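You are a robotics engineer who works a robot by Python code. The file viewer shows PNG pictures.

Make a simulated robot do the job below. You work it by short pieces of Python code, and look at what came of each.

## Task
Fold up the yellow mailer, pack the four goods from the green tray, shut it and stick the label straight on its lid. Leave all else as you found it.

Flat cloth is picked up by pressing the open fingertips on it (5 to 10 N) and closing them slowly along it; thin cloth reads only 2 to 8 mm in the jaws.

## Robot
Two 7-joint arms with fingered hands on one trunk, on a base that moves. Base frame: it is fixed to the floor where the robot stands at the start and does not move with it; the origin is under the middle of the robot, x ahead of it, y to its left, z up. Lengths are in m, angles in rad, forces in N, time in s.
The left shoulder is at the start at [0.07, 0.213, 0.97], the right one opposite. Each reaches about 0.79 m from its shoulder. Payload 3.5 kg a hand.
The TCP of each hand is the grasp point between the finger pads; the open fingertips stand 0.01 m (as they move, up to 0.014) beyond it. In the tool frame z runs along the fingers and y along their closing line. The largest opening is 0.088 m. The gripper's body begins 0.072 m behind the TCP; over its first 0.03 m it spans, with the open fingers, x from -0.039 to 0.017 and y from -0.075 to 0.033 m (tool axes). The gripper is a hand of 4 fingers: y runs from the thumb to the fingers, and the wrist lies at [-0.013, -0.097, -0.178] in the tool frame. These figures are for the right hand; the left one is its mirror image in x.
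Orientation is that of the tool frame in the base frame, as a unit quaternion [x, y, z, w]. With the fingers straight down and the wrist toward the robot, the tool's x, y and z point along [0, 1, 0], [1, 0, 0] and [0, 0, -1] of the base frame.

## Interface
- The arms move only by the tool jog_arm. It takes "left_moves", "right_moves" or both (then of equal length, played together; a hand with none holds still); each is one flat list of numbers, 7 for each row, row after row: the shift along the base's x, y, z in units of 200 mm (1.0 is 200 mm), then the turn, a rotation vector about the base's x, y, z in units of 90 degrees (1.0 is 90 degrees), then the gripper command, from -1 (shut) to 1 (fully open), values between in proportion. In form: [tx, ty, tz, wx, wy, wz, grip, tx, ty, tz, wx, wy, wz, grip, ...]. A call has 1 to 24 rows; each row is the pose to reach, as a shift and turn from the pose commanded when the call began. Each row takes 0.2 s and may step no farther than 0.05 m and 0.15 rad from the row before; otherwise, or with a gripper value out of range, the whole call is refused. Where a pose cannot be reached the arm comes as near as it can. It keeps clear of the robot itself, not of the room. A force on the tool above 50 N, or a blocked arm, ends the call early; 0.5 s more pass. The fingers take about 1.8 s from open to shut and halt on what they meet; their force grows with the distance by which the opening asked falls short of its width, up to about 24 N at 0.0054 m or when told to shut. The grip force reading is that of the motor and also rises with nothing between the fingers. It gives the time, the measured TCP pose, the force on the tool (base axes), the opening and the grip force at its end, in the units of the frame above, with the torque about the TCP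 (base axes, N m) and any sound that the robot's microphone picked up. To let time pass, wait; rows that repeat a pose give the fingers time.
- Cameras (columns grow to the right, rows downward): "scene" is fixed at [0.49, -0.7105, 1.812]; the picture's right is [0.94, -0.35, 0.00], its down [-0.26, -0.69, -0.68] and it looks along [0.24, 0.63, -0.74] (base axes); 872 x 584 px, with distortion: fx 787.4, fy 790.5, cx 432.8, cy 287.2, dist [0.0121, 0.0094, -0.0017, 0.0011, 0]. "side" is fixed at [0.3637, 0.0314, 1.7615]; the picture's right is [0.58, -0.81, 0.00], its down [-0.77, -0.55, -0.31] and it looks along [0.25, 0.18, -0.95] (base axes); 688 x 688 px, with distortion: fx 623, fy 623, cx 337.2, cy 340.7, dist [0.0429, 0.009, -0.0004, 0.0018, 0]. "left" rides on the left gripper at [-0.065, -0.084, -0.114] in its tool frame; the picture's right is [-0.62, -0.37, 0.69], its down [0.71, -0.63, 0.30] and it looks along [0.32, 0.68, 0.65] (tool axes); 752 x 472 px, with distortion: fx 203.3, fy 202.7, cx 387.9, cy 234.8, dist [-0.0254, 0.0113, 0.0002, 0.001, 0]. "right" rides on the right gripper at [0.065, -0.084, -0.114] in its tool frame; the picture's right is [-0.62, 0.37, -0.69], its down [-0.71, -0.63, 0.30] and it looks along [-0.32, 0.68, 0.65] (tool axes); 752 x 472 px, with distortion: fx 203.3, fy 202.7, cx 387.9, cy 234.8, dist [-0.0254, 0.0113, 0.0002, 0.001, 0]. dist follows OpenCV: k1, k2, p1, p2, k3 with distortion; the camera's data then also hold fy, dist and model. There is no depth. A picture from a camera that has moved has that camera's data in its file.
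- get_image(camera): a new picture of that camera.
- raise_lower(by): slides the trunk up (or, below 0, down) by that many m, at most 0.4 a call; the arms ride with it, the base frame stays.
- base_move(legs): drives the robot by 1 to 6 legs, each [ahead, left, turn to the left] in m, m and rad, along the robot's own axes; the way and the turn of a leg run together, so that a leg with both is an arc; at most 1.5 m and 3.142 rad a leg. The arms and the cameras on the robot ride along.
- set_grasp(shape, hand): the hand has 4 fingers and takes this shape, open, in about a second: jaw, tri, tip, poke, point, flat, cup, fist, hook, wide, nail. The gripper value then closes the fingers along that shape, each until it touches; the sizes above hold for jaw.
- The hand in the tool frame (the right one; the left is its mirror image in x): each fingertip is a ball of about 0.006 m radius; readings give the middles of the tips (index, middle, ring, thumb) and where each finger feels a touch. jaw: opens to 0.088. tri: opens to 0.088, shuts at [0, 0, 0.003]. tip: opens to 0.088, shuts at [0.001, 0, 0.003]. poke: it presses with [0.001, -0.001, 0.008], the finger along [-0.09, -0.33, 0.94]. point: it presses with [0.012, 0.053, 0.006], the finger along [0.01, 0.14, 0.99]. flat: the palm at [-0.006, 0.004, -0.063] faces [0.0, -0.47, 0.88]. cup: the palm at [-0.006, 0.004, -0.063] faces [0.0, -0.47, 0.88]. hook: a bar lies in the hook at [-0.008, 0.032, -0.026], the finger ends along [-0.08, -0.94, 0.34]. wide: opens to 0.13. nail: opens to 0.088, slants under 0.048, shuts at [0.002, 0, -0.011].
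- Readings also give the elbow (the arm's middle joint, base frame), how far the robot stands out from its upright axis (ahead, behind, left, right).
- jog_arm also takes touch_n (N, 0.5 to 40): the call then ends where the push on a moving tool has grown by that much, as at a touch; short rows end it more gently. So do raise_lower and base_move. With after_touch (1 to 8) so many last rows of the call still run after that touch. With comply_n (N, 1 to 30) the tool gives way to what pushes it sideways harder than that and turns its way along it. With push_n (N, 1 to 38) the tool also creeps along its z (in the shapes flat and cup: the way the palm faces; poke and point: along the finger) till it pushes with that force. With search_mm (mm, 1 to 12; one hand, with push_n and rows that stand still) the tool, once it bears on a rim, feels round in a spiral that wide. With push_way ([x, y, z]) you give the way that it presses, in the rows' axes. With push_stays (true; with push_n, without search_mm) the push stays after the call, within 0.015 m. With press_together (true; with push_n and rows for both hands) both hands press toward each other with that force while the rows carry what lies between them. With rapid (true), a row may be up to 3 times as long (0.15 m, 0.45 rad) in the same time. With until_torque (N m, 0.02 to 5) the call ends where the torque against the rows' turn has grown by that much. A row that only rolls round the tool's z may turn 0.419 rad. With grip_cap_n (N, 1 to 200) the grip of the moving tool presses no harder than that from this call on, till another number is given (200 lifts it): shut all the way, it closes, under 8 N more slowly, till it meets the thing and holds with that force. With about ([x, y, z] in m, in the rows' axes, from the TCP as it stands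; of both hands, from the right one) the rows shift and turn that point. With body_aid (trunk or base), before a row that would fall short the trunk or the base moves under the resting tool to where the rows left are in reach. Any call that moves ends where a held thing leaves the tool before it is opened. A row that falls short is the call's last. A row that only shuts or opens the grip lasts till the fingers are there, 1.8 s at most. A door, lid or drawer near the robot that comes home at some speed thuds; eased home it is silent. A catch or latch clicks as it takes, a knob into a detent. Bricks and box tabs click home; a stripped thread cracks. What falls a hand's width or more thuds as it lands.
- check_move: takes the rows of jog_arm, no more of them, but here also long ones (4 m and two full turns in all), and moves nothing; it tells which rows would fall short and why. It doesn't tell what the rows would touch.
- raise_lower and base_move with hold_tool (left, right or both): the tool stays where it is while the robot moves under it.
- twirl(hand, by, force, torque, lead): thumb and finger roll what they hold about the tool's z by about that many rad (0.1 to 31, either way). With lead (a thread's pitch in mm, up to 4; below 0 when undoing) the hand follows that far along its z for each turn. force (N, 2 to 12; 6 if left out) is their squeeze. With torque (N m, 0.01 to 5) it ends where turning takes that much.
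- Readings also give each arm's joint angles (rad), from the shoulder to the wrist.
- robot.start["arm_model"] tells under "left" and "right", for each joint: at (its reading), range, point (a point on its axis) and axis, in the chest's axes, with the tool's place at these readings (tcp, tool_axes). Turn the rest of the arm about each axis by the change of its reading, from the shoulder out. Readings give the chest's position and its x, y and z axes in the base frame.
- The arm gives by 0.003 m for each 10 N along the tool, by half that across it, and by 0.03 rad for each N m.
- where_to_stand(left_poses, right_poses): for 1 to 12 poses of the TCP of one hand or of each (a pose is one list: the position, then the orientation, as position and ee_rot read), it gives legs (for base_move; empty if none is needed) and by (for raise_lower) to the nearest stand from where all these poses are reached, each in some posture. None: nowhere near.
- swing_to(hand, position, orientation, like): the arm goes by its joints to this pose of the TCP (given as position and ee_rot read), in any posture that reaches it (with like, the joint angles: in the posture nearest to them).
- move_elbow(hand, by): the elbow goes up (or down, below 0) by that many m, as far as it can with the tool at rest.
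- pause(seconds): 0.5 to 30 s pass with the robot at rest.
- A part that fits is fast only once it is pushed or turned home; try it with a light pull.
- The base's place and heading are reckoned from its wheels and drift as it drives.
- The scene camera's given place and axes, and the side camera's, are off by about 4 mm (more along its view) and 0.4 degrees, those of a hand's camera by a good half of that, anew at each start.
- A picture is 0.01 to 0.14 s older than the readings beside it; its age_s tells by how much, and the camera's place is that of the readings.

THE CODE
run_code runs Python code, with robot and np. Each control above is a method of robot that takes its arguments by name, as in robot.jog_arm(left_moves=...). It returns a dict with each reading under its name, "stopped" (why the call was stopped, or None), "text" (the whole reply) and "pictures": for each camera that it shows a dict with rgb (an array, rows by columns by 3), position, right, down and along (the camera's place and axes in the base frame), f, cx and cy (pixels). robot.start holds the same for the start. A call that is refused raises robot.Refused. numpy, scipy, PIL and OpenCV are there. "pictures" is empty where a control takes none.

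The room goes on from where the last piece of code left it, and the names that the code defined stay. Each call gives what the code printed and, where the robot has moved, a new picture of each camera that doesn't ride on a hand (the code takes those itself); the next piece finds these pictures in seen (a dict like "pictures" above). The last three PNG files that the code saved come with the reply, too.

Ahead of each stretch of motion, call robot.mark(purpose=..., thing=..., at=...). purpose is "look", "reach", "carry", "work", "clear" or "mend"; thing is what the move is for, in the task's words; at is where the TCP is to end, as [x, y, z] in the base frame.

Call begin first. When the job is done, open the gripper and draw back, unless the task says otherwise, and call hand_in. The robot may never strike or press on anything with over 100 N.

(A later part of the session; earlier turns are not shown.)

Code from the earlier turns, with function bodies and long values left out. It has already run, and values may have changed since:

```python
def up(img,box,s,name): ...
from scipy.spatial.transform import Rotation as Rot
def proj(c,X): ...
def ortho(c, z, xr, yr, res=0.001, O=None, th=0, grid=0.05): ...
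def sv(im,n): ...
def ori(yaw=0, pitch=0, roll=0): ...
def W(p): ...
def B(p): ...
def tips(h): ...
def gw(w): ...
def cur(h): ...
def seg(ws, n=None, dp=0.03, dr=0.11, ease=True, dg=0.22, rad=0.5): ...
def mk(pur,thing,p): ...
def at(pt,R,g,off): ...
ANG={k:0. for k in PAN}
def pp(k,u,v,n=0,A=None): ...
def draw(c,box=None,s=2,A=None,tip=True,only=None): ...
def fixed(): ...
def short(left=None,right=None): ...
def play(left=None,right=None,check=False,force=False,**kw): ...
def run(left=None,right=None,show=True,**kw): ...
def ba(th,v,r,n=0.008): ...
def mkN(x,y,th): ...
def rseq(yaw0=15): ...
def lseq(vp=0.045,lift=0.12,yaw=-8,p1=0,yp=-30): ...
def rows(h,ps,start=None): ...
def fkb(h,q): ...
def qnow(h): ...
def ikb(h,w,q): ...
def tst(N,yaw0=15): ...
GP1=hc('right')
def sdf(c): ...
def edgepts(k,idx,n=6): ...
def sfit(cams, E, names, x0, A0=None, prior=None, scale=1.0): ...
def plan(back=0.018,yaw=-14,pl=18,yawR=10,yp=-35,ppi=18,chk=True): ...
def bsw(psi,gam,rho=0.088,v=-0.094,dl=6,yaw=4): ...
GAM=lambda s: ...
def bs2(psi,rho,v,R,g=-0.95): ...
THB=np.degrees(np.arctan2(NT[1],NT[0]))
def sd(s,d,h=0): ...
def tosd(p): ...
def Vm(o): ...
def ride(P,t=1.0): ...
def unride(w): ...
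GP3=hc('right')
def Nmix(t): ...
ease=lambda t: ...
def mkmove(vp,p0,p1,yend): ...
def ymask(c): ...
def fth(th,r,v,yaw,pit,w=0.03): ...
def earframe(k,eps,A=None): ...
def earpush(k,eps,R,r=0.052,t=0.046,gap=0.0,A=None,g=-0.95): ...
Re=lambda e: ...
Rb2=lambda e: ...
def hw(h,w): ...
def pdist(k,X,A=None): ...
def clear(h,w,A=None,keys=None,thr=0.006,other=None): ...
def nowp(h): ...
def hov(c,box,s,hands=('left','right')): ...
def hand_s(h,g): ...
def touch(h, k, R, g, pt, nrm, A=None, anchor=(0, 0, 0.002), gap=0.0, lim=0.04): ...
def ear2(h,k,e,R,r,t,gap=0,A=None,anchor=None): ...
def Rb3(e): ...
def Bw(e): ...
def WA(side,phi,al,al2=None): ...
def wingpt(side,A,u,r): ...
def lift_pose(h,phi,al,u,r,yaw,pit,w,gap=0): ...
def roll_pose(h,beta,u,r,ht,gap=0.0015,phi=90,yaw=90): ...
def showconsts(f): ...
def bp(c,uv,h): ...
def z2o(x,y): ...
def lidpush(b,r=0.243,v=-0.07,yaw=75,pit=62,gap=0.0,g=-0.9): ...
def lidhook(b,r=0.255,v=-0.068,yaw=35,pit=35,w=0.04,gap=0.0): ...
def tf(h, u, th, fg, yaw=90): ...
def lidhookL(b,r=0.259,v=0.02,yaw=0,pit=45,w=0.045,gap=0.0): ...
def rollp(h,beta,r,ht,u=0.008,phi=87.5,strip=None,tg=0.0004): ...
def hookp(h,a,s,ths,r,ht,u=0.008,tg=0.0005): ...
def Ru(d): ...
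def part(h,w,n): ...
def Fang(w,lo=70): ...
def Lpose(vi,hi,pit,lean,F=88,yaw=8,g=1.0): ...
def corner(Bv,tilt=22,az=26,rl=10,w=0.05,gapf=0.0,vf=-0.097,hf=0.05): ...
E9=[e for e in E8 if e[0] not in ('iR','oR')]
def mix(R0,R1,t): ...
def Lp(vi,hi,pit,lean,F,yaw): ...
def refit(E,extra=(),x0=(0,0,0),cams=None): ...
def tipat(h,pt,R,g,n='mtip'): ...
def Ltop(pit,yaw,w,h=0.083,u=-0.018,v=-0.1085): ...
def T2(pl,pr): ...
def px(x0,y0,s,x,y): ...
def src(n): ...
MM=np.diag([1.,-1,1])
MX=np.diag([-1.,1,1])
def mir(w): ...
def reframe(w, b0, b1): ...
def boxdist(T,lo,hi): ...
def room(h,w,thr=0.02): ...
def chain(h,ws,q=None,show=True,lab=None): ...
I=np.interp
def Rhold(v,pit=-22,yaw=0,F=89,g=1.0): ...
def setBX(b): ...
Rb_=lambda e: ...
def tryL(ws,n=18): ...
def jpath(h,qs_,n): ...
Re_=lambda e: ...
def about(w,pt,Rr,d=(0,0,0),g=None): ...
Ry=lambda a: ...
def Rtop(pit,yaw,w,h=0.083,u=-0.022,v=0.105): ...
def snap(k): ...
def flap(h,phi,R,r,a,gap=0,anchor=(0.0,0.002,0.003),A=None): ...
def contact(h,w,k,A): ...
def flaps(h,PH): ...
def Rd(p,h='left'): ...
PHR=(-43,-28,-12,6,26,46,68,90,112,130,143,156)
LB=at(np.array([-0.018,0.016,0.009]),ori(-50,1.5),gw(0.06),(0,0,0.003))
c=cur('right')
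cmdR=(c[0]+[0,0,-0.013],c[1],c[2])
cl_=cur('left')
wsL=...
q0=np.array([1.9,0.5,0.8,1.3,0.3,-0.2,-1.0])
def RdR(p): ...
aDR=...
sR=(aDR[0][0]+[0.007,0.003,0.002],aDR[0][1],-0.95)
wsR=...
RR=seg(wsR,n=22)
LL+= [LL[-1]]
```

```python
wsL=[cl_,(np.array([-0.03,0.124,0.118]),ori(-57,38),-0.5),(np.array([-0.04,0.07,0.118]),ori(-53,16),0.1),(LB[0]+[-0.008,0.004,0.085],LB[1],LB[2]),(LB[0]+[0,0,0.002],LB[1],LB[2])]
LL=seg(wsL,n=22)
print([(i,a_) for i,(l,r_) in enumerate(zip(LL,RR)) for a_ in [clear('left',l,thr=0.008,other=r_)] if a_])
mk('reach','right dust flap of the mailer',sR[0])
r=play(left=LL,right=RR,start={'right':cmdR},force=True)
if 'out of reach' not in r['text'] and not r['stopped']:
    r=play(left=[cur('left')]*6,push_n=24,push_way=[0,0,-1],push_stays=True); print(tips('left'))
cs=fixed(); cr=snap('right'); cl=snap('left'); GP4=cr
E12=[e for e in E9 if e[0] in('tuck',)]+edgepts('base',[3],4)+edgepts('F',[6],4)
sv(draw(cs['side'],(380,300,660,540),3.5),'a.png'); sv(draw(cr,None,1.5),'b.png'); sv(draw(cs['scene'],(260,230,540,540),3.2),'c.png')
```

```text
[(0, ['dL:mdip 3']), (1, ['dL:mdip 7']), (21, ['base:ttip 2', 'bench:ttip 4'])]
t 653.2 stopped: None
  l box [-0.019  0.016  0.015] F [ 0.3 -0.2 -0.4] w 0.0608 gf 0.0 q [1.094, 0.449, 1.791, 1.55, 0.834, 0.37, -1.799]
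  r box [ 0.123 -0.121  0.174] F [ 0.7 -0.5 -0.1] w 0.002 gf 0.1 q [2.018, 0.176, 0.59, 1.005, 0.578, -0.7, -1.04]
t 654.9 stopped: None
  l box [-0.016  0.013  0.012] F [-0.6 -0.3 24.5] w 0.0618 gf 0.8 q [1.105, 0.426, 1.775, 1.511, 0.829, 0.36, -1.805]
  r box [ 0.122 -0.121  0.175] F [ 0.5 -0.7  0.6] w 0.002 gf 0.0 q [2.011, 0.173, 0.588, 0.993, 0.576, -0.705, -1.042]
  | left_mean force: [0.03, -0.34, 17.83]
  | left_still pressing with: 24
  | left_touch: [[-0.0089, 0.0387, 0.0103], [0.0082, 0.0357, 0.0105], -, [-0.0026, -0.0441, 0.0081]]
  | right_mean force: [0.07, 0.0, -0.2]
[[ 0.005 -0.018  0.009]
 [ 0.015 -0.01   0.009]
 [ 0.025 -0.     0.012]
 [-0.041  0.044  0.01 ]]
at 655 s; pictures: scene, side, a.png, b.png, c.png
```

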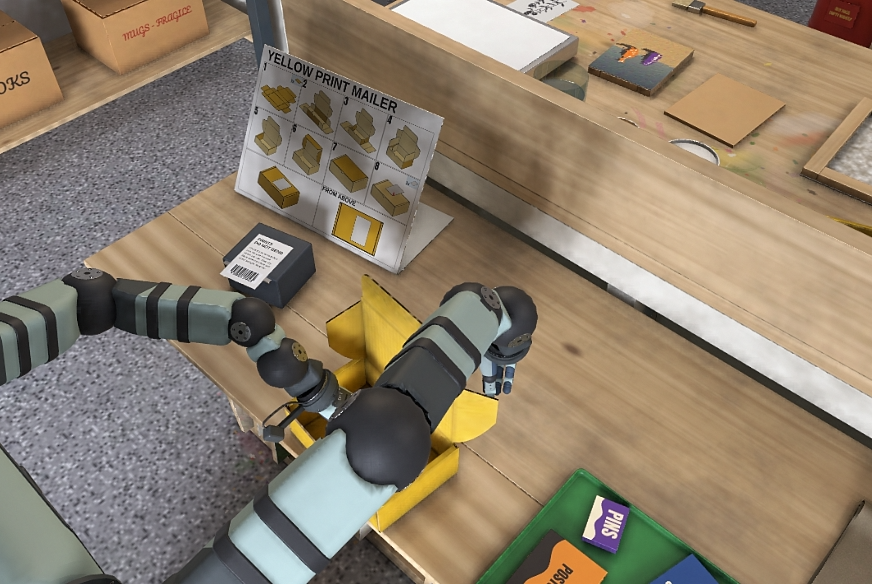

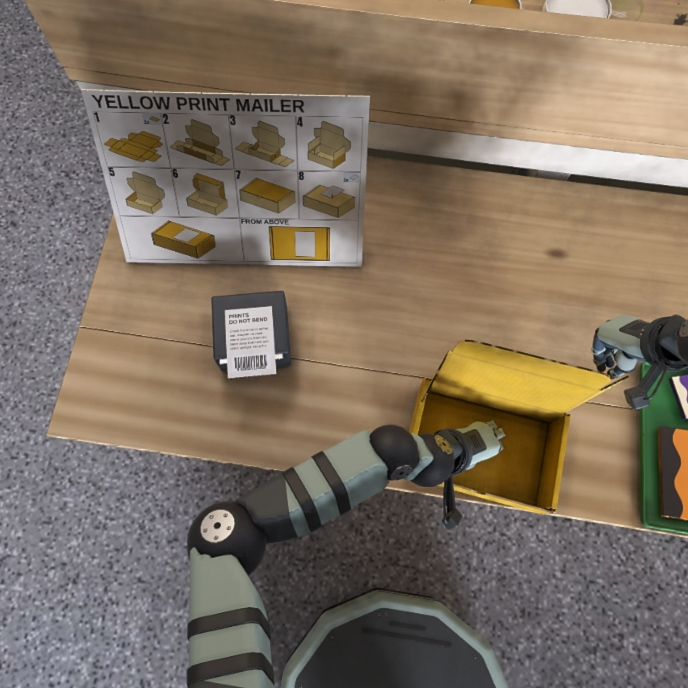

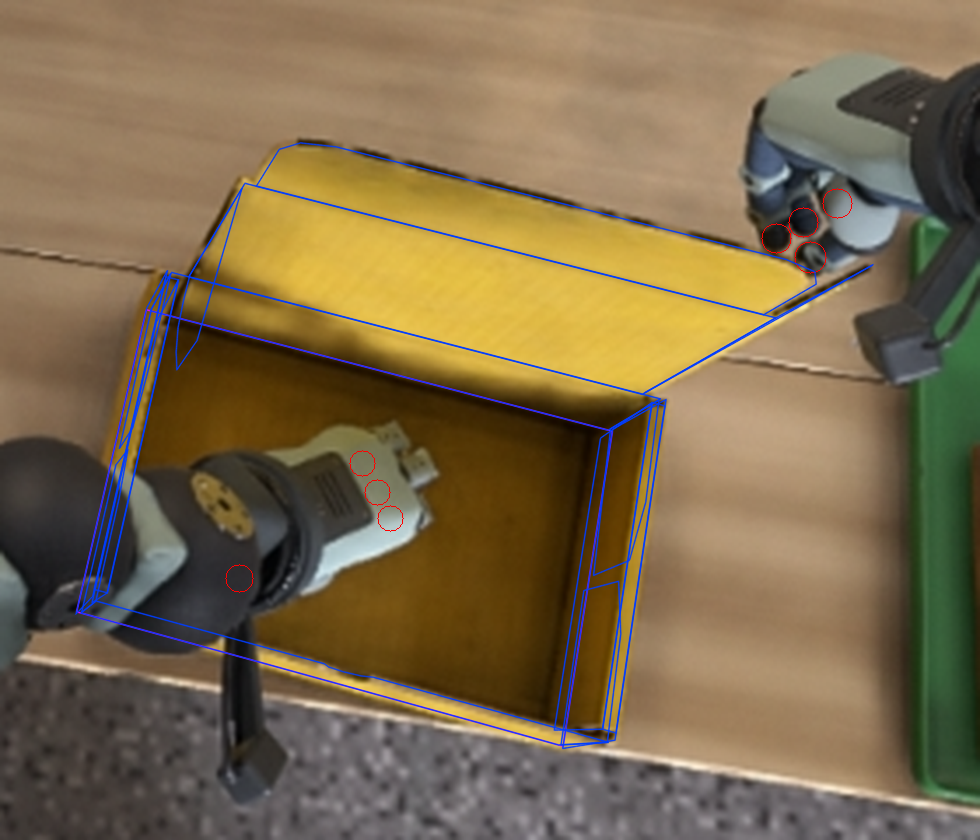

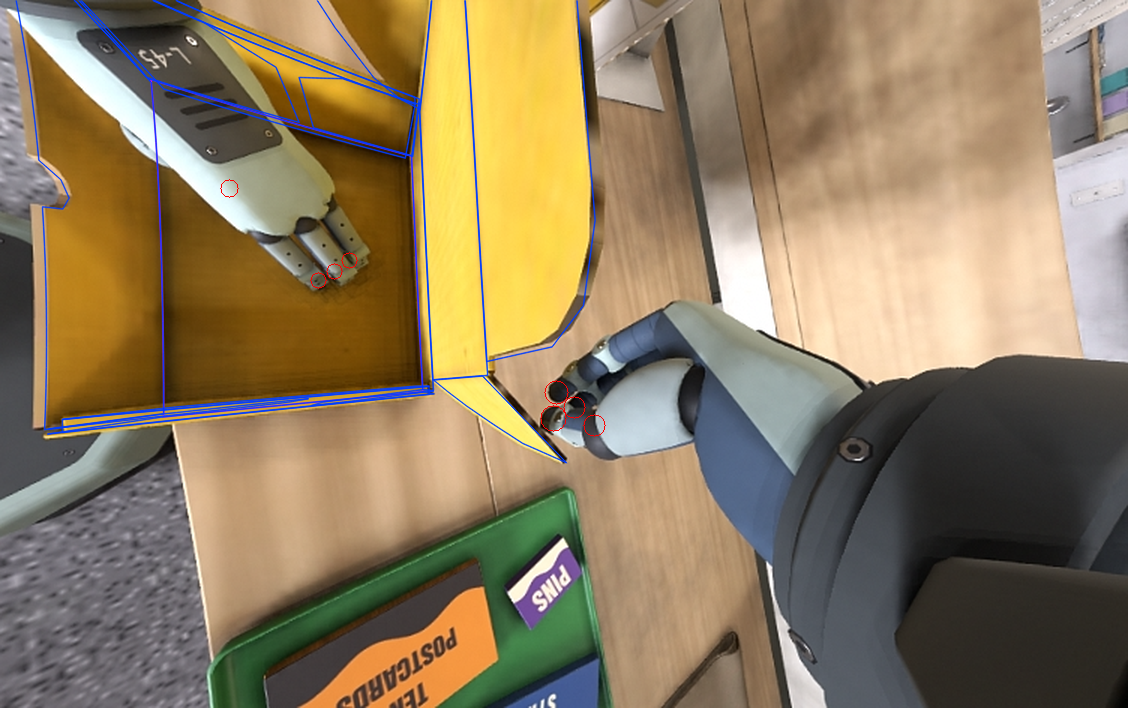

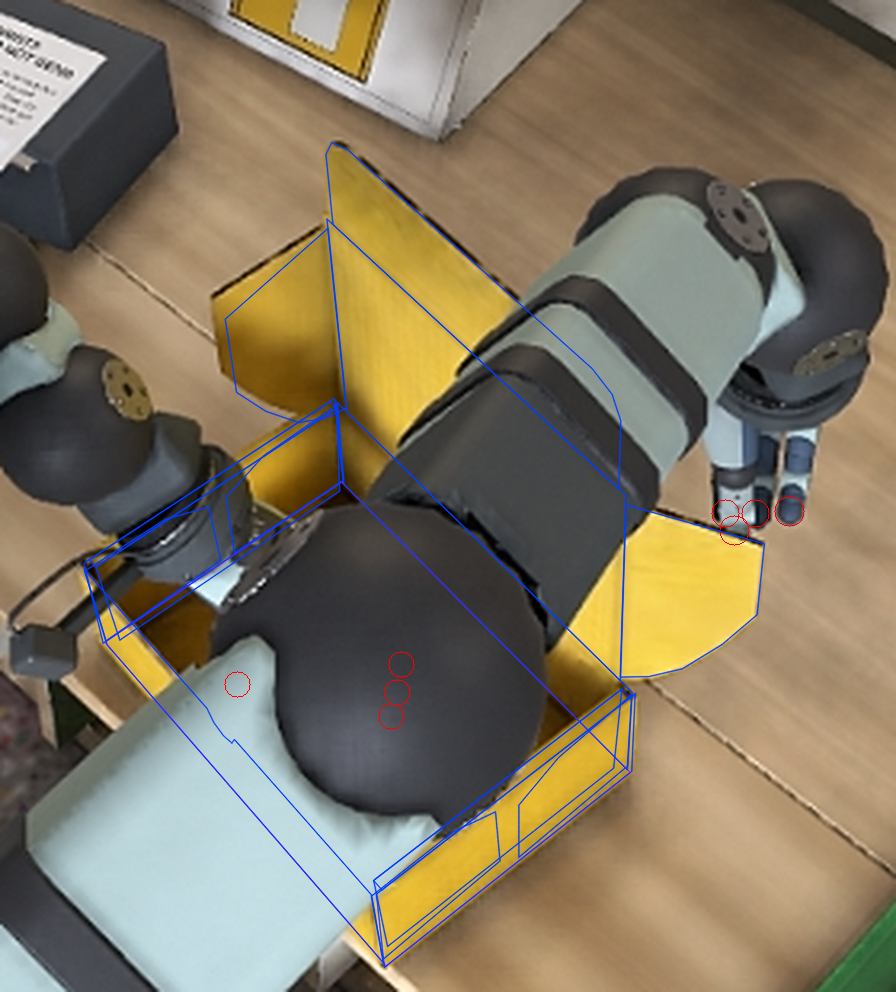

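```python
EdL=edgepts('dL',[4,5],5)
x=sfit([cs['scene']],EdL,['dL'],[76])[0]; ANG['dL']=float(x[0])
PHR=(-43,-28,-12,6,26,46,68,90,112,130,145,158,168)
def RdR(p): return ori(I(p,[-43,-15,15,46,70,112,150,170],[42,48,54,60,61,54,38,28]),I(p,[-43,-15,15,46,70,112,150,170],[-18,-12,3,24,38,50,56,60]))
def mkDR(A): return [flap('right',p,RdR(p),I(p,[-43,15,68,150],[0.044,0.044,0.040,0.045]),I(p,[-43,-15,15,46,70,112],[0.10,0.10,0.096,0.078,0.063,0.056]),anchor=(I(p,[30,100],[0.001,-0.006]),I(p,[30,100],[-0.004,0.004]),0.003),A=A(p)) for p in PHR]
Ab=lambda p:{'B':I(p,[0,100,150],[90.5,89.5,87.5]),'lid':I(p,[0,100,150],[1.5,0,-1.5])}
aDR=mkDR(Ab)
for p,w in zip(PHR,aDR): print(p,w[0].round(3),contact('right',w,'dR',{'dR':p,**Ab(p)}),clear('right',w,{'dR':p,**Ab(p)},thr=0.012,other=nowp('left')))
print(short(right=aDR))
```

```text
{'dL': 72.1} inl 0.9
-43 [ 0.115 -0.122  0.172] ('tip', np.float64(0.115), np.float64(0.045)) ['dR:tip 0']
-28 [ 0.107 -0.131  0.172] ('tip', np.float64(0.114), np.float64(0.047)) ['dR:tip 0']
-12 [ 0.097 -0.139  0.172] ('tip', np.float64(0.113), np.float64(0.049)) ['dR:tip 0']
6 [ 0.084 -0.145  0.17 ] ('tpr', np.float64(0.122), np.float64(0.058)) ['dR:tpr 0']
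26 [ 0.064 -0.143  0.162] ('itip', np.float64(0.092), np.float64(0.032)) ['dR:itip 0']
46 [ 0.054 -0.142  0.151] ('ipip', np.float64(0.114), np.float64(0.03)) ['dR:ipip 0']
68 [ 0.04  -0.134  0.136] ('idip', np.float64(0.08), np.float64(0.04)) ['dR:idip 0']
90 [ 0.027 -0.118  0.129] ('idip', np.float64(0.074), np.float64(0.048)) ['dR:idip -0']
112 [ 0.025 -0.097  0.125] ('itip', np.float64(0.058), np.float64(0.053)) ['dR:itip 0']
130 [ 0.031 -0.081  0.126] ('mdip', np.float64(0.074), np.float64(0.041)) ['dR:mdip 0']
145 [ 0.04  -0.069  0.126] ('mdip', np.float64(0.074), np.float64(0.043)) ['dR:mdip -0']
158 [ 0.048 -0.062  0.125] ('rtip', np.float64(0.061), np.float64(0.028)) ['lid:rtip 10', 'dR:rtip -0']
168 [ 0.054 -0.057  0.125] ('rtip', np.float64(0.061), np.float64(0.029)) ['lid:rtip 6', 'dR:rtip -0']
None
at 655 s; pictures: scene, side
```

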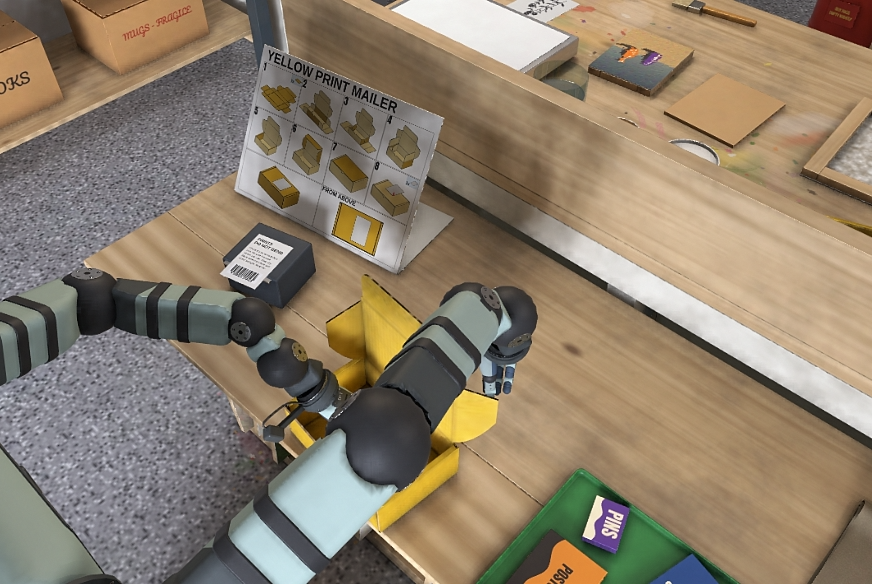

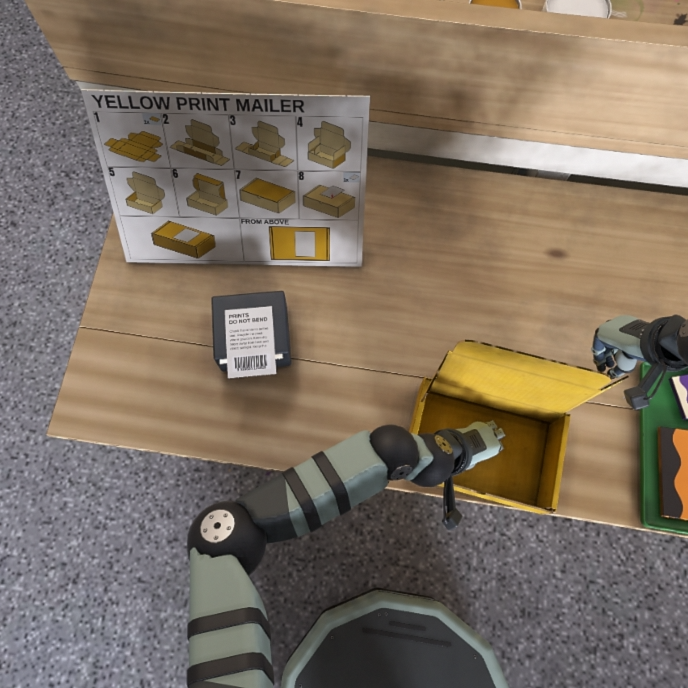

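```python
R1=seg([cur('right')]+aDR,n=30)
mk('work','right dust flap of the mailer',aDR[-1][0])
r=run(right=R1+[R1[-1]]*2)
cs=fixed(); cr=snap('right'); A={'dR':165,**Ab(165)}
sv(draw(cs['side'],(380,300,660,540),3.5,A=A),'a.png'); sv(draw(cr,None,1.5,A=A),'b.png'); up(cs['side']['rgb'],(530,350,630,450),9,'c.png')
```

```text
t 662.8 stopped: None
  l box [-0.016  0.013  0.012] F [-1.8  1.2 23.7] w 0.0594 gf 0.5 q [1.1, 0.428, 1.773, 1.506, 0.819, 0.358, -1.813]
  r box [ 0.055 -0.056  0.126] F [-0.8 -0.7  0.3] w 0.001 gf 0.0 q [1.152, 0.668, 0.995, 1.73, -1.187, 0.461, -2.135]
  | left_mean force: [-1.46, 0.3, 23.85]
  | left_still pressing with: 24
  | left_touch: [-, [0.0082, 0.0356, 0.0103], -, [-0.0029, -0.0432, 0.0081]]
  | right_mean force: [-1.11, -1.13, -0.11]
  | right_touch: [-, [-0.0117, 0.0093, 0.0084], -, -]
at 663 s; pictures: scene, side, a.png, b.png, c.png
```

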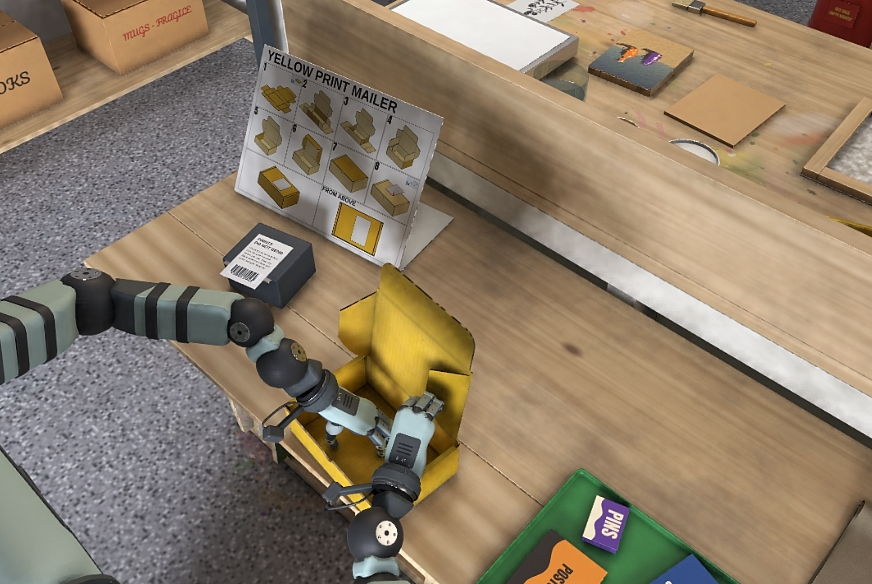

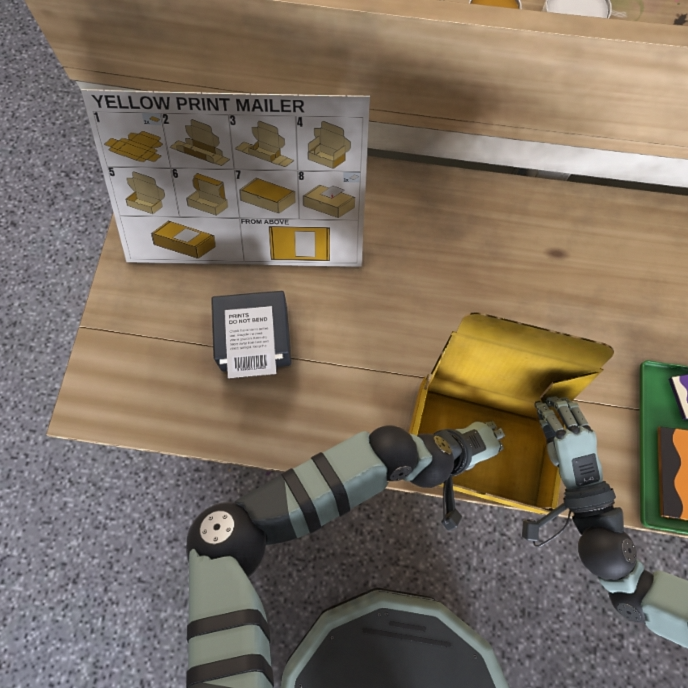

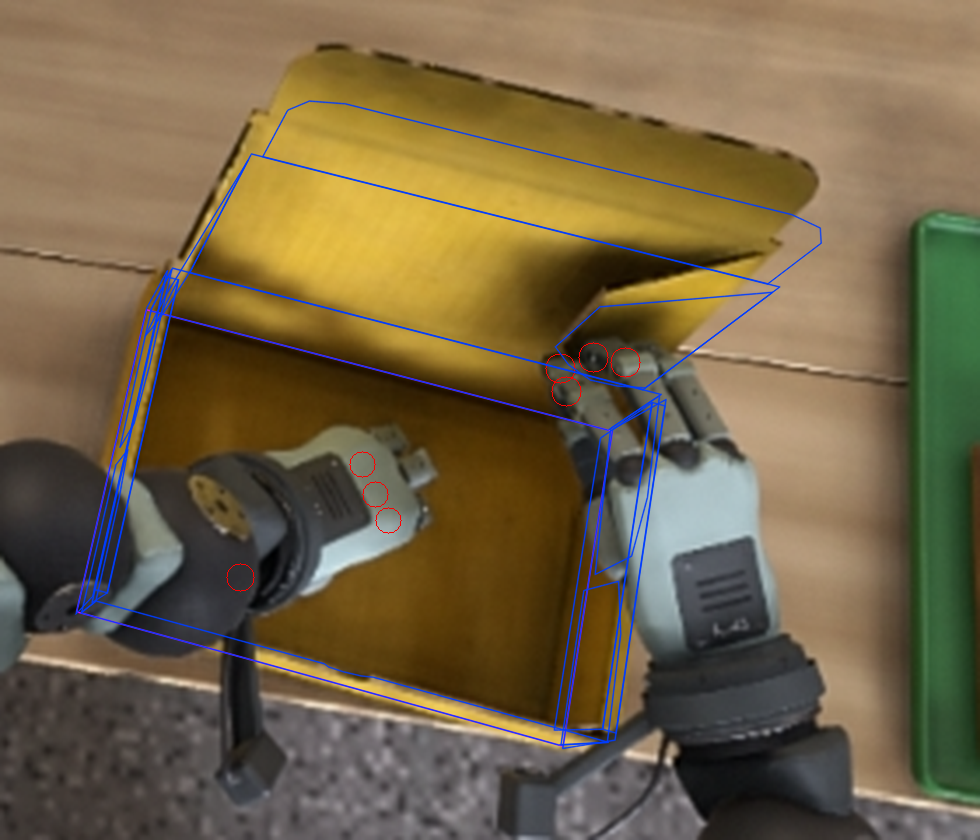

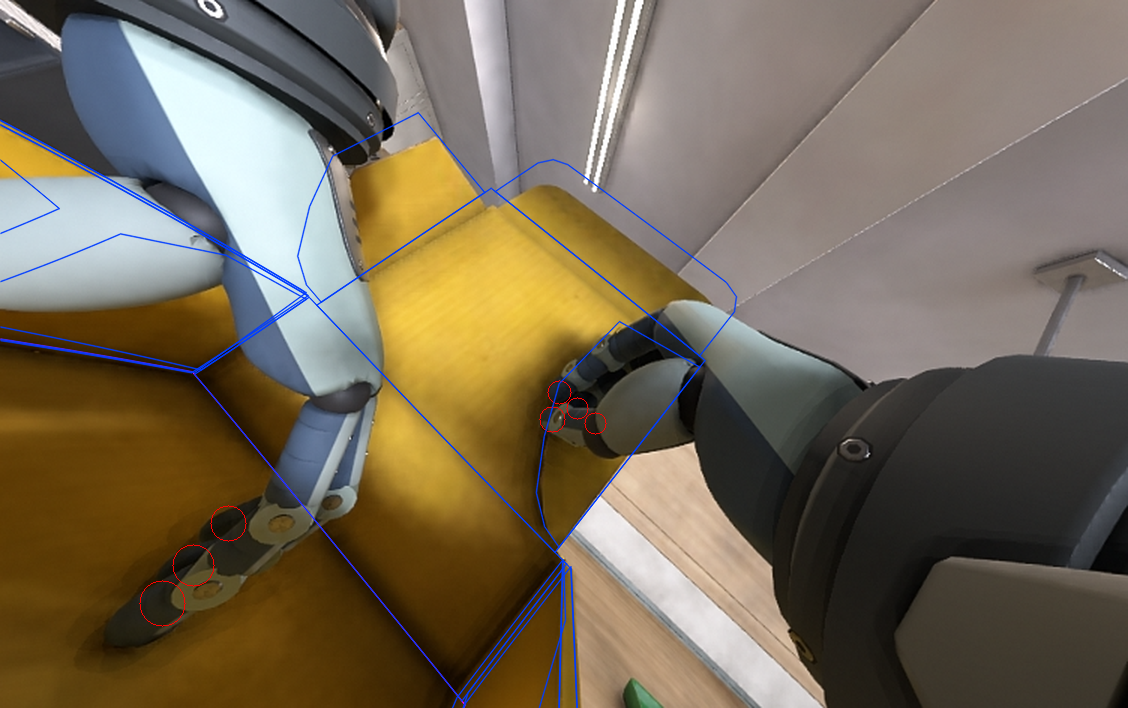

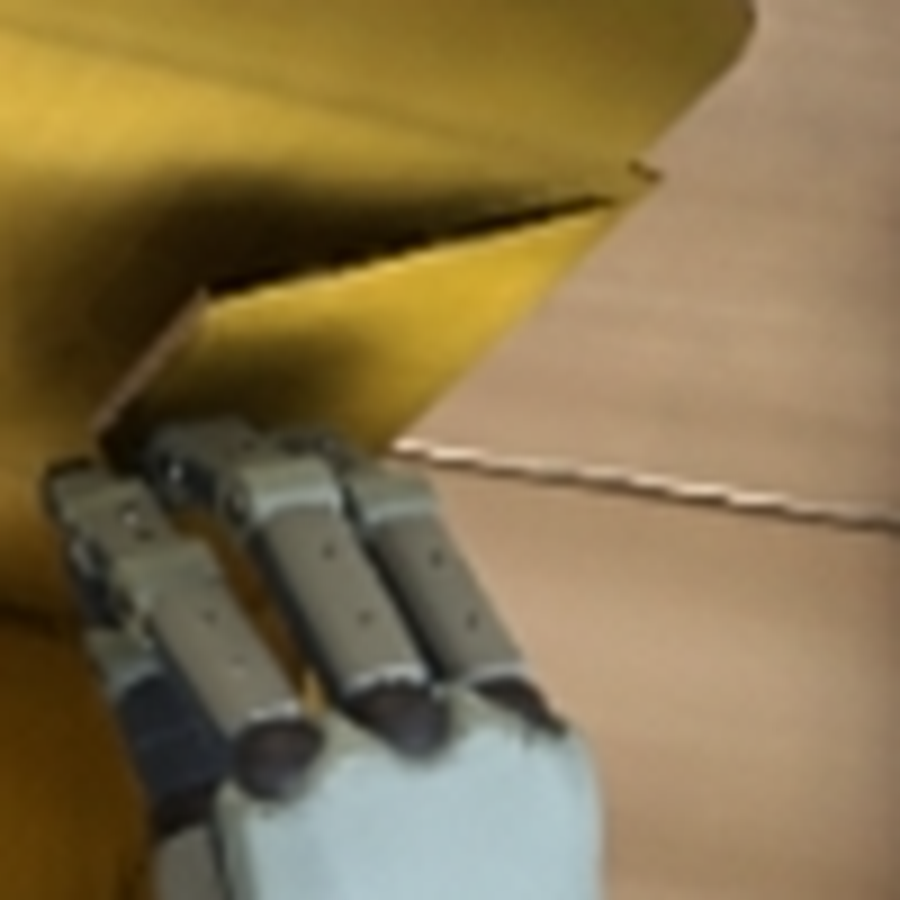

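```python
ET=[e for e in E9 if e[0]=='tuck']+edgepts('lid',[3,2],4)[4:]
ET=[e for e in E9 if e[0]=='tuck']+edgepts('dL',[4,5],4)
x=sfit([cs['scene'],cs['side']],ET,['B','lid','dL'],[85,-5,72],prior={'B':(85,3)})[0]
A={'B':x[0],'lid':x[1],'dL':x[2]}
for ph in (140,145,150,155,160,165):
    q=W(pp('dR',0.26,-0.161,0,{**A,'dR':ph})); print(ph,((proj(cs['side'],q)[0]+.5-[530,350])*9).round(0))
sv(draw(cs['side'],(380,300,660,540),3.5,A={**A,'dR':152}),'a.png'); sv(draw(cr,None,1.5,A={**A,'dR':152}),'b.png')
```

```text
{'B': 81.1, 'lid': 0.7, 'dL': 73.0} inl 0.72
140 [269. 391.]
145 [251. 362.]
150 [236. 332.]
155 [223. 301.]
160 [213. 270.]
165 [207. 239.]
at 663 s; pictures: a.png, b.png
```

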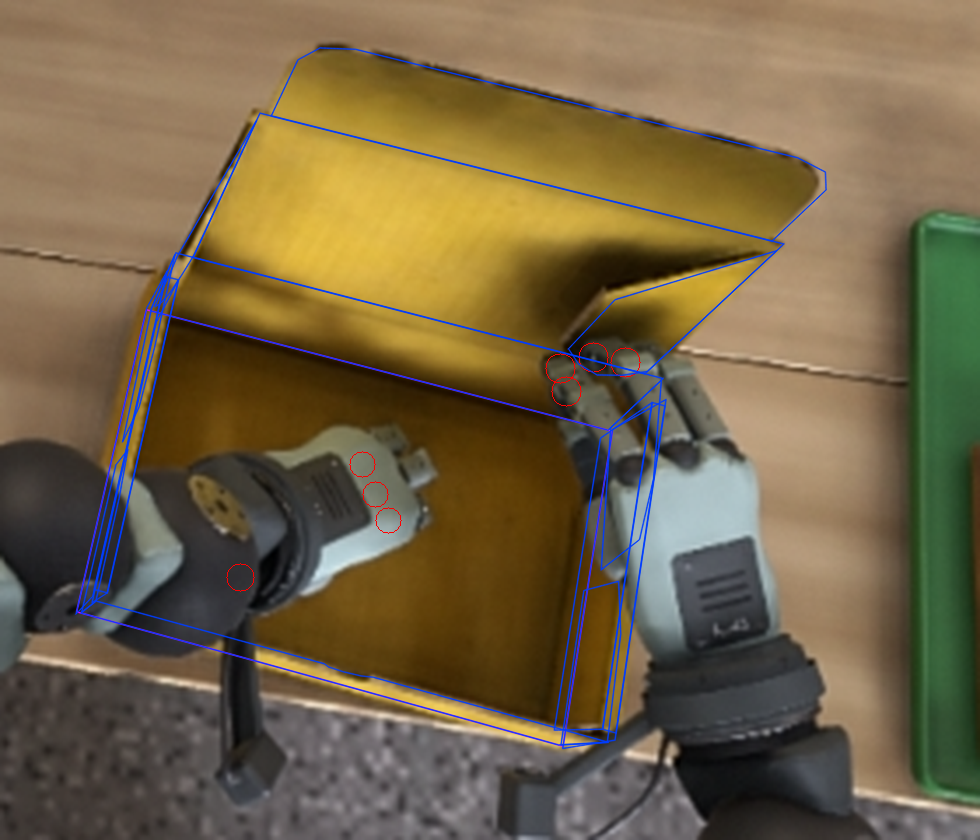

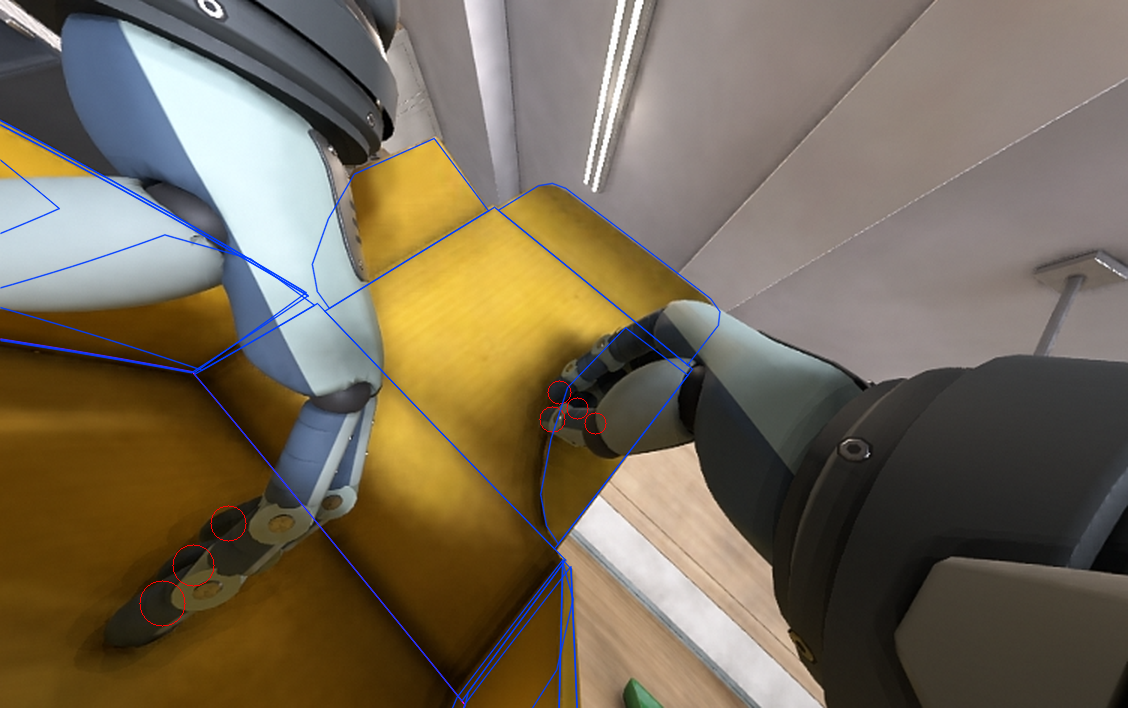

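```python
c=cur('right'); A81={'B':81,'lid':0.5}
wx=(c[0]+[0.0095,0.002,0.0],c[1],-0.95)
A2=lambda p:{'B':I(p,[90,150],[84,81]),'lid':0.5}
bk_=[flap('right',p,RdR(p),0.042,0.058,anchor=(-0.006,0.004,0.003),A=A2(p)) for p in (150,132,114,98,84,72)]
R2=[(c[0]+(wx[0]-c[0])*0.55,c[1],-0.95),wx,wx,wx]
mk('work','right dust flap of the mailer',wx[0])
r=play(right=R2); cs=fixed(); up(cs['side']['rgb'],(530,350,630,450),9,'c.png')
x=sfit([cs['scene'],cs['side']],ET,['B','lid','dL'],[81,0,72],prior={'B':(81,3)})[0]; A={'B':x[0],'lid':x[1]}
for ph in (155,160,165,170):
    q=W(pp('dR',0.26,-0.161,0,{**A,'dR':ph})); print(ph,((proj(cs['side'],q)[0]+.5-[530,350])*9).round(0))
```

```text
t 664.1 stopped: None
  l box [-0.016  0.013  0.012] F [-1.   1.5 22.6] w 0.0594 gf 0.9 q [1.1, 0.428, 1.773, 1.506, 0.819, 0.356, -1.813]
  r box [ 0.064 -0.054  0.125] F [-1.9  0.1 -0.4] w 0.0009 gf 0.2 q [1.161, 0.656, 1.0, 1.693, -1.161, 0.463, -2.096]
  | left_mean force: [-1.31, 0.14, 23.06]
  | left_still pressing with: 24
  | left_touch: [-, [0.0078, 0.0355, 0.0102], -, [-0.0026, -0.0439, 0.0078]]
  | right_mean force: [-1.55, -0.9, 0.05]
  | right_touch: [-, [-0.0134, 0.0049, 0.0104], [-0.0271, 0.0048, 0.0067], -]
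{'B': 80.6, 'lid': -1.1, 'dL': 73.0} inl 0.75
155 [229. 269.]
160 [219. 239.]
165 [211. 208.]
170 [207. 178.]
at 664 s; pictures: scene, side, c.png
```

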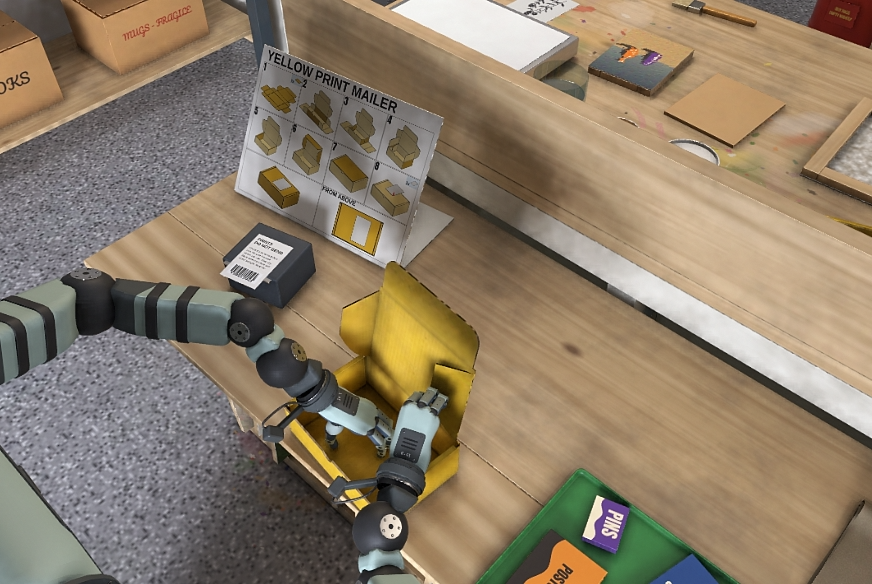

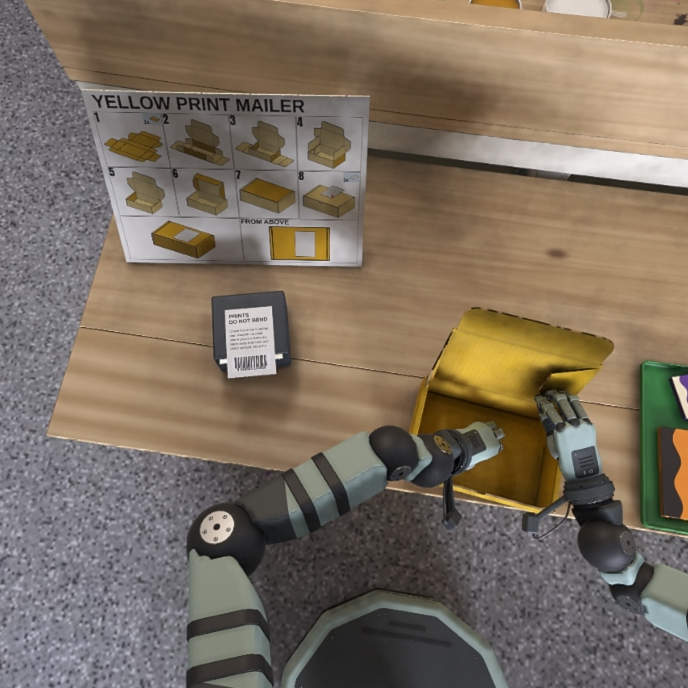

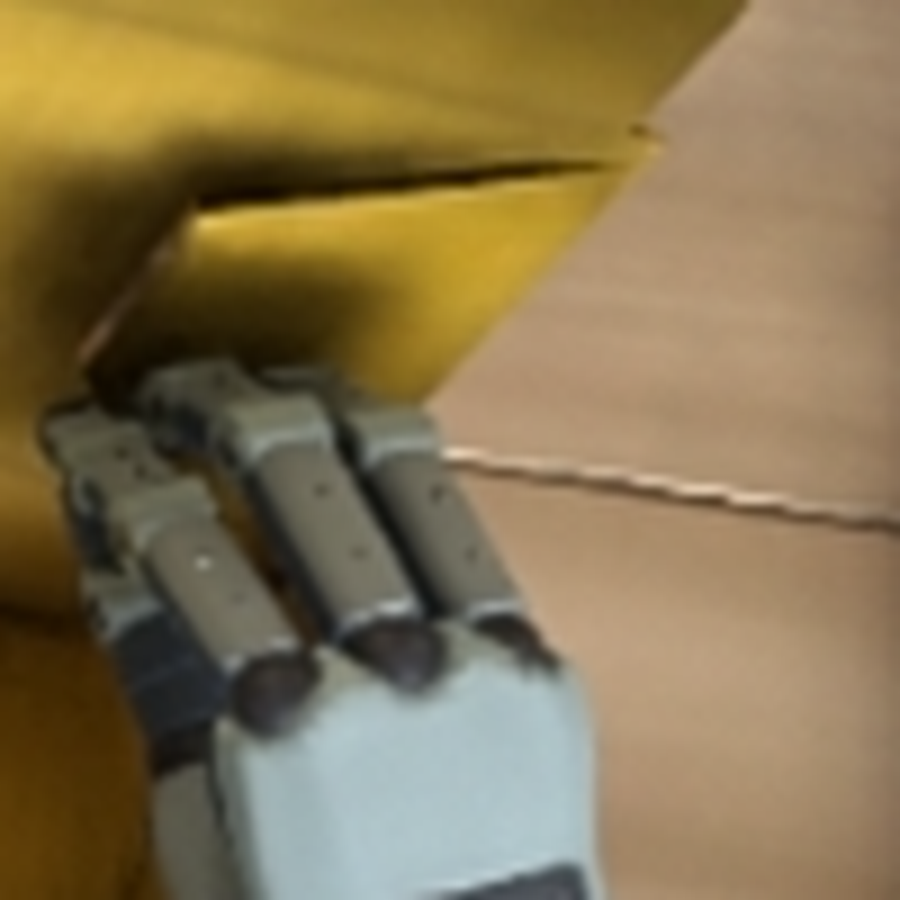

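```python
bk_=[flap('right',p,ori(I(p,[70,112,150],[58,50,36]),I(p,[70,112,150],[44,50,57])),0.040,0.058,anchor=(-0.006,0.004,0.003),A=A2(p)) for p in (150,132,114,98,84,70)]
R3=seg([cur('right')]+bk_,n=14)
mk('clear','right dust flap of the mailer',bk_[-1][0])
r=play(right=R3); cs=fixed(); cr=snap('right')
x=sfit([cs['scene'],cs['side']],ET,['B','lid','dL'],[82,0,72],prior={'B':(82,3)})[0]; ANG.update(B=x[0],lid=x[1],dL=x[2],dR=84)
sv(draw(cs['side'],(380,300,660,540),3.5),'a.png'); sv(draw(cr,None,1.5),'b.png'); sv(draw(cs['scene'],(260,230,540,540),3.2),'c.png')
```

```text
t 667.2 stopped: None
  l box [-0.016  0.013  0.012] F [-2.6  2.1 23.8] w 0.0594 gf 0.7 q [1.098, 0.429, 1.773, 1.508, 0.817, 0.358, -1.813]
  r box [ 0.049 -0.134  0.129] F [-0.5  0.2 -0.1] w 0.0009 gf 0.1 q [1.567, 0.984, 0.799, 1.658, -0.597, -0.239, -1.677]
  | left_still pressing with: 24
  | left_touch: [-, [0.0082, 0.0365, 0.0098], -, [-0.0029, -0.0436, 0.0083]]
{'B': 82.0, 'lid': 2.6, 'dL': 72.8} inl 0.79
at 667 s; pictures: scene, side, a.png, b.png, c.png
```

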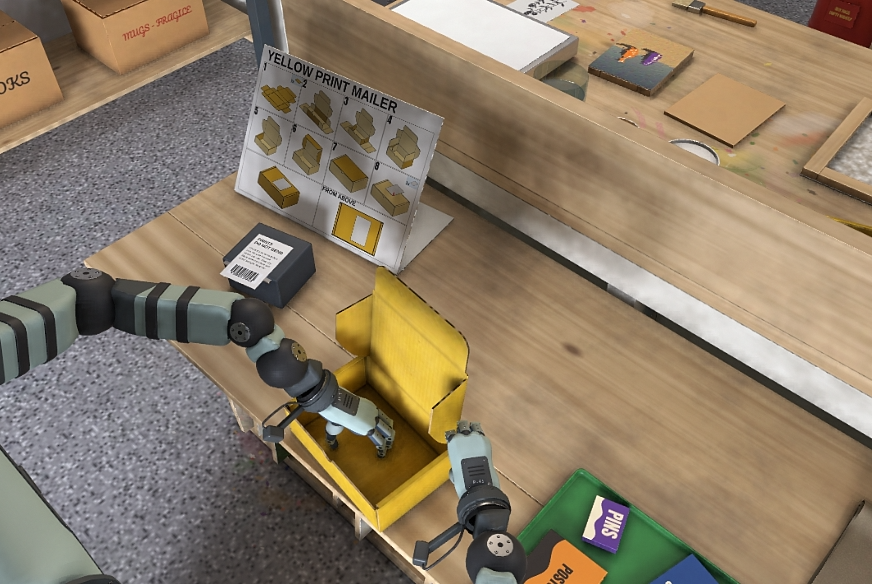

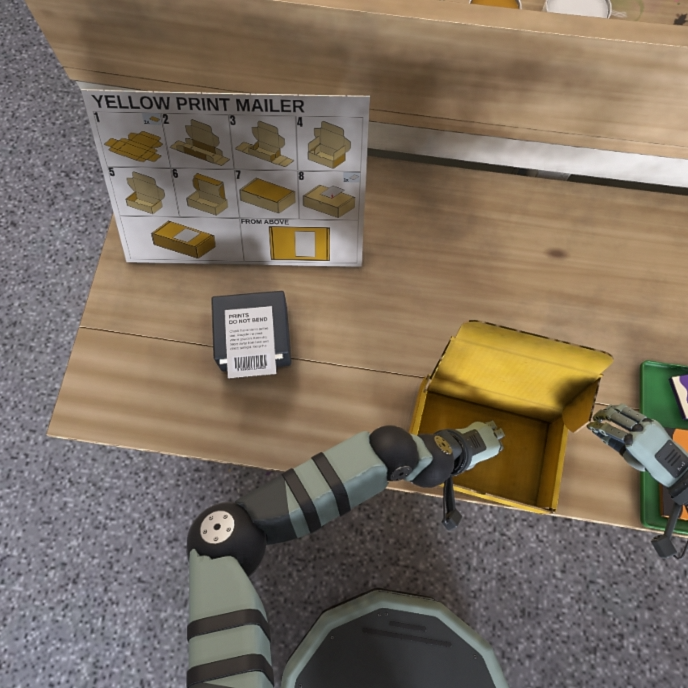

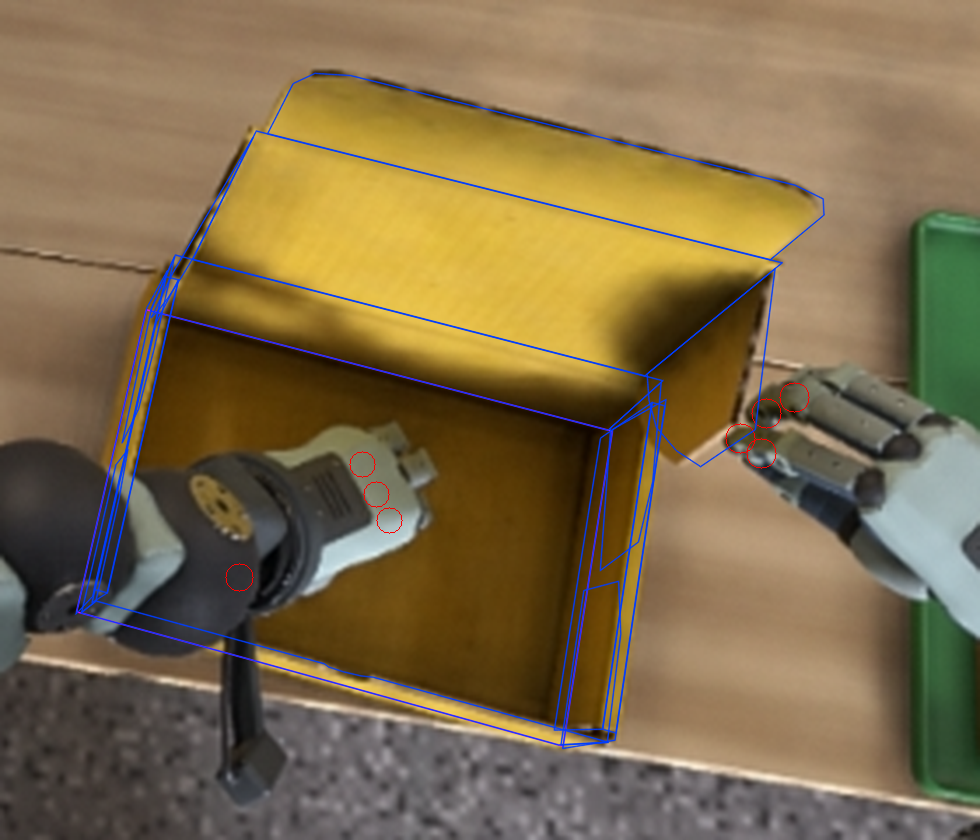

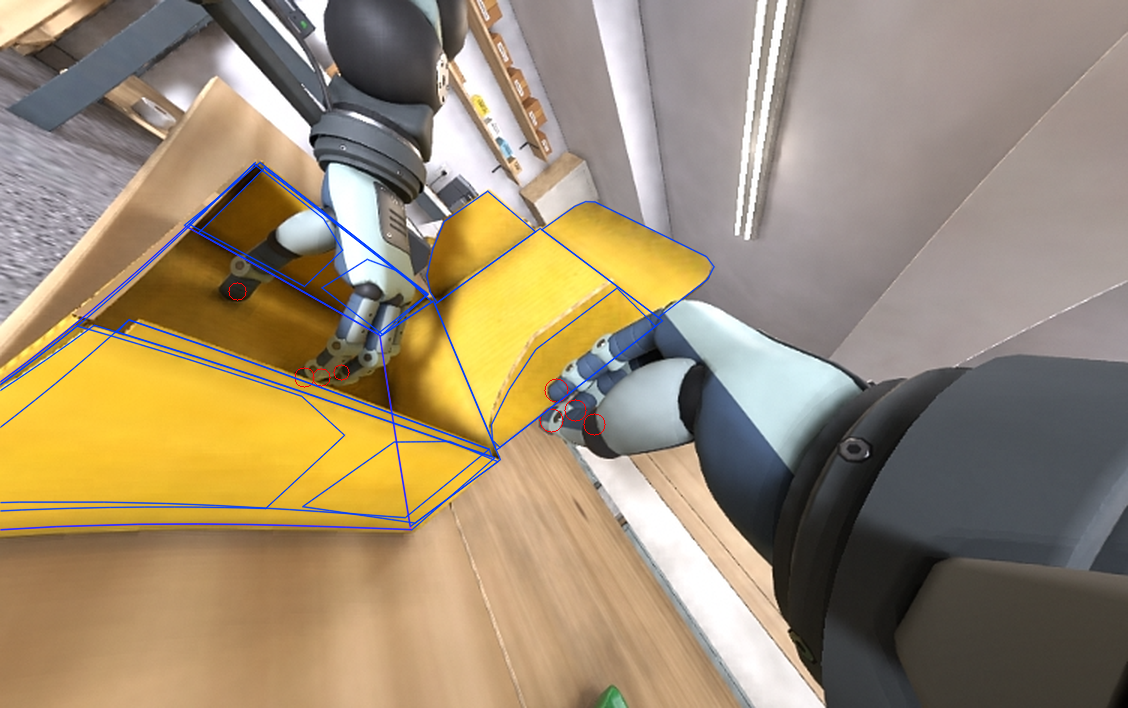

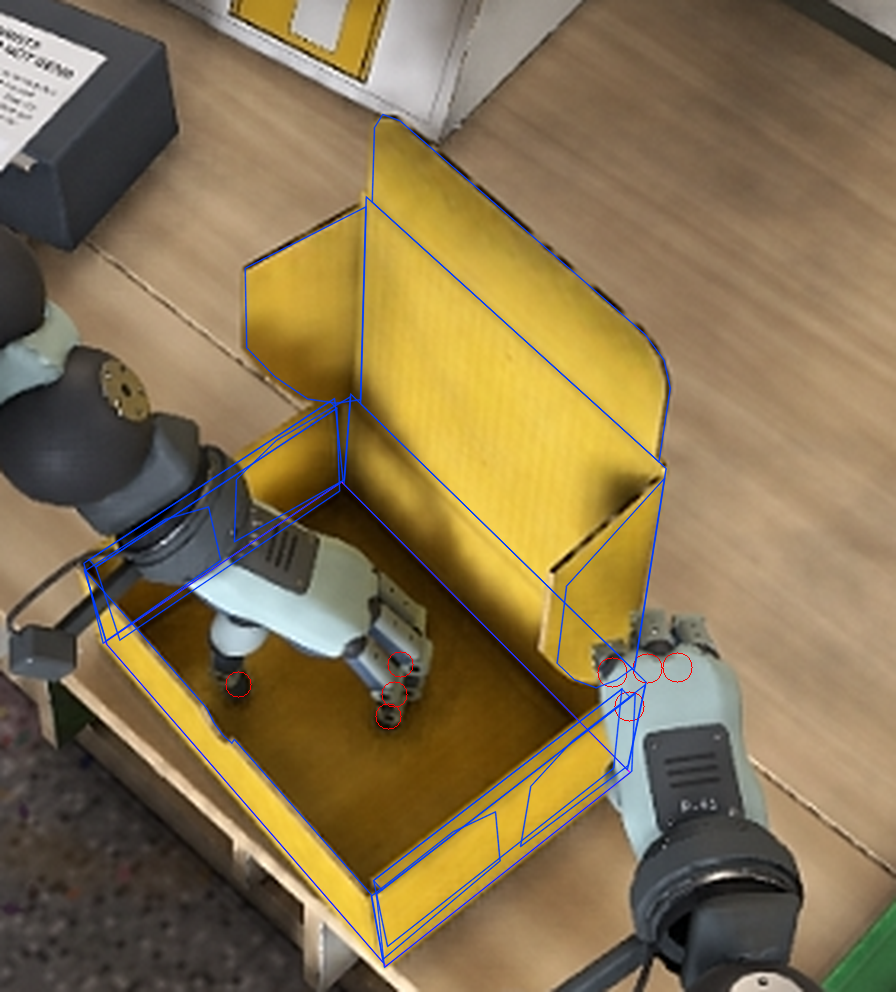

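```python
ANG.update(dR=93)
def sortho(c,h,sr=(-1.02,-0.57),dr=(-0.02,0.30),res=0.0005,grid=0.05):
    return ortho(c,0.7382+h,dr,sr,res,sd(0,0),np.radians(THB),grid)
ims=[sortho(c,0.015,res=0.0008) for c in (cs['scene'],GP1,GP3,GP4)]
sv(np.vstack([np.hstack(ims[:2]),np.hstack(ims[2:])]),'a.png')
cl=snap('left'); sv(cl['rgb'],'b.png')
```

```text
at 667 s; pictures: a.png, b.png
```

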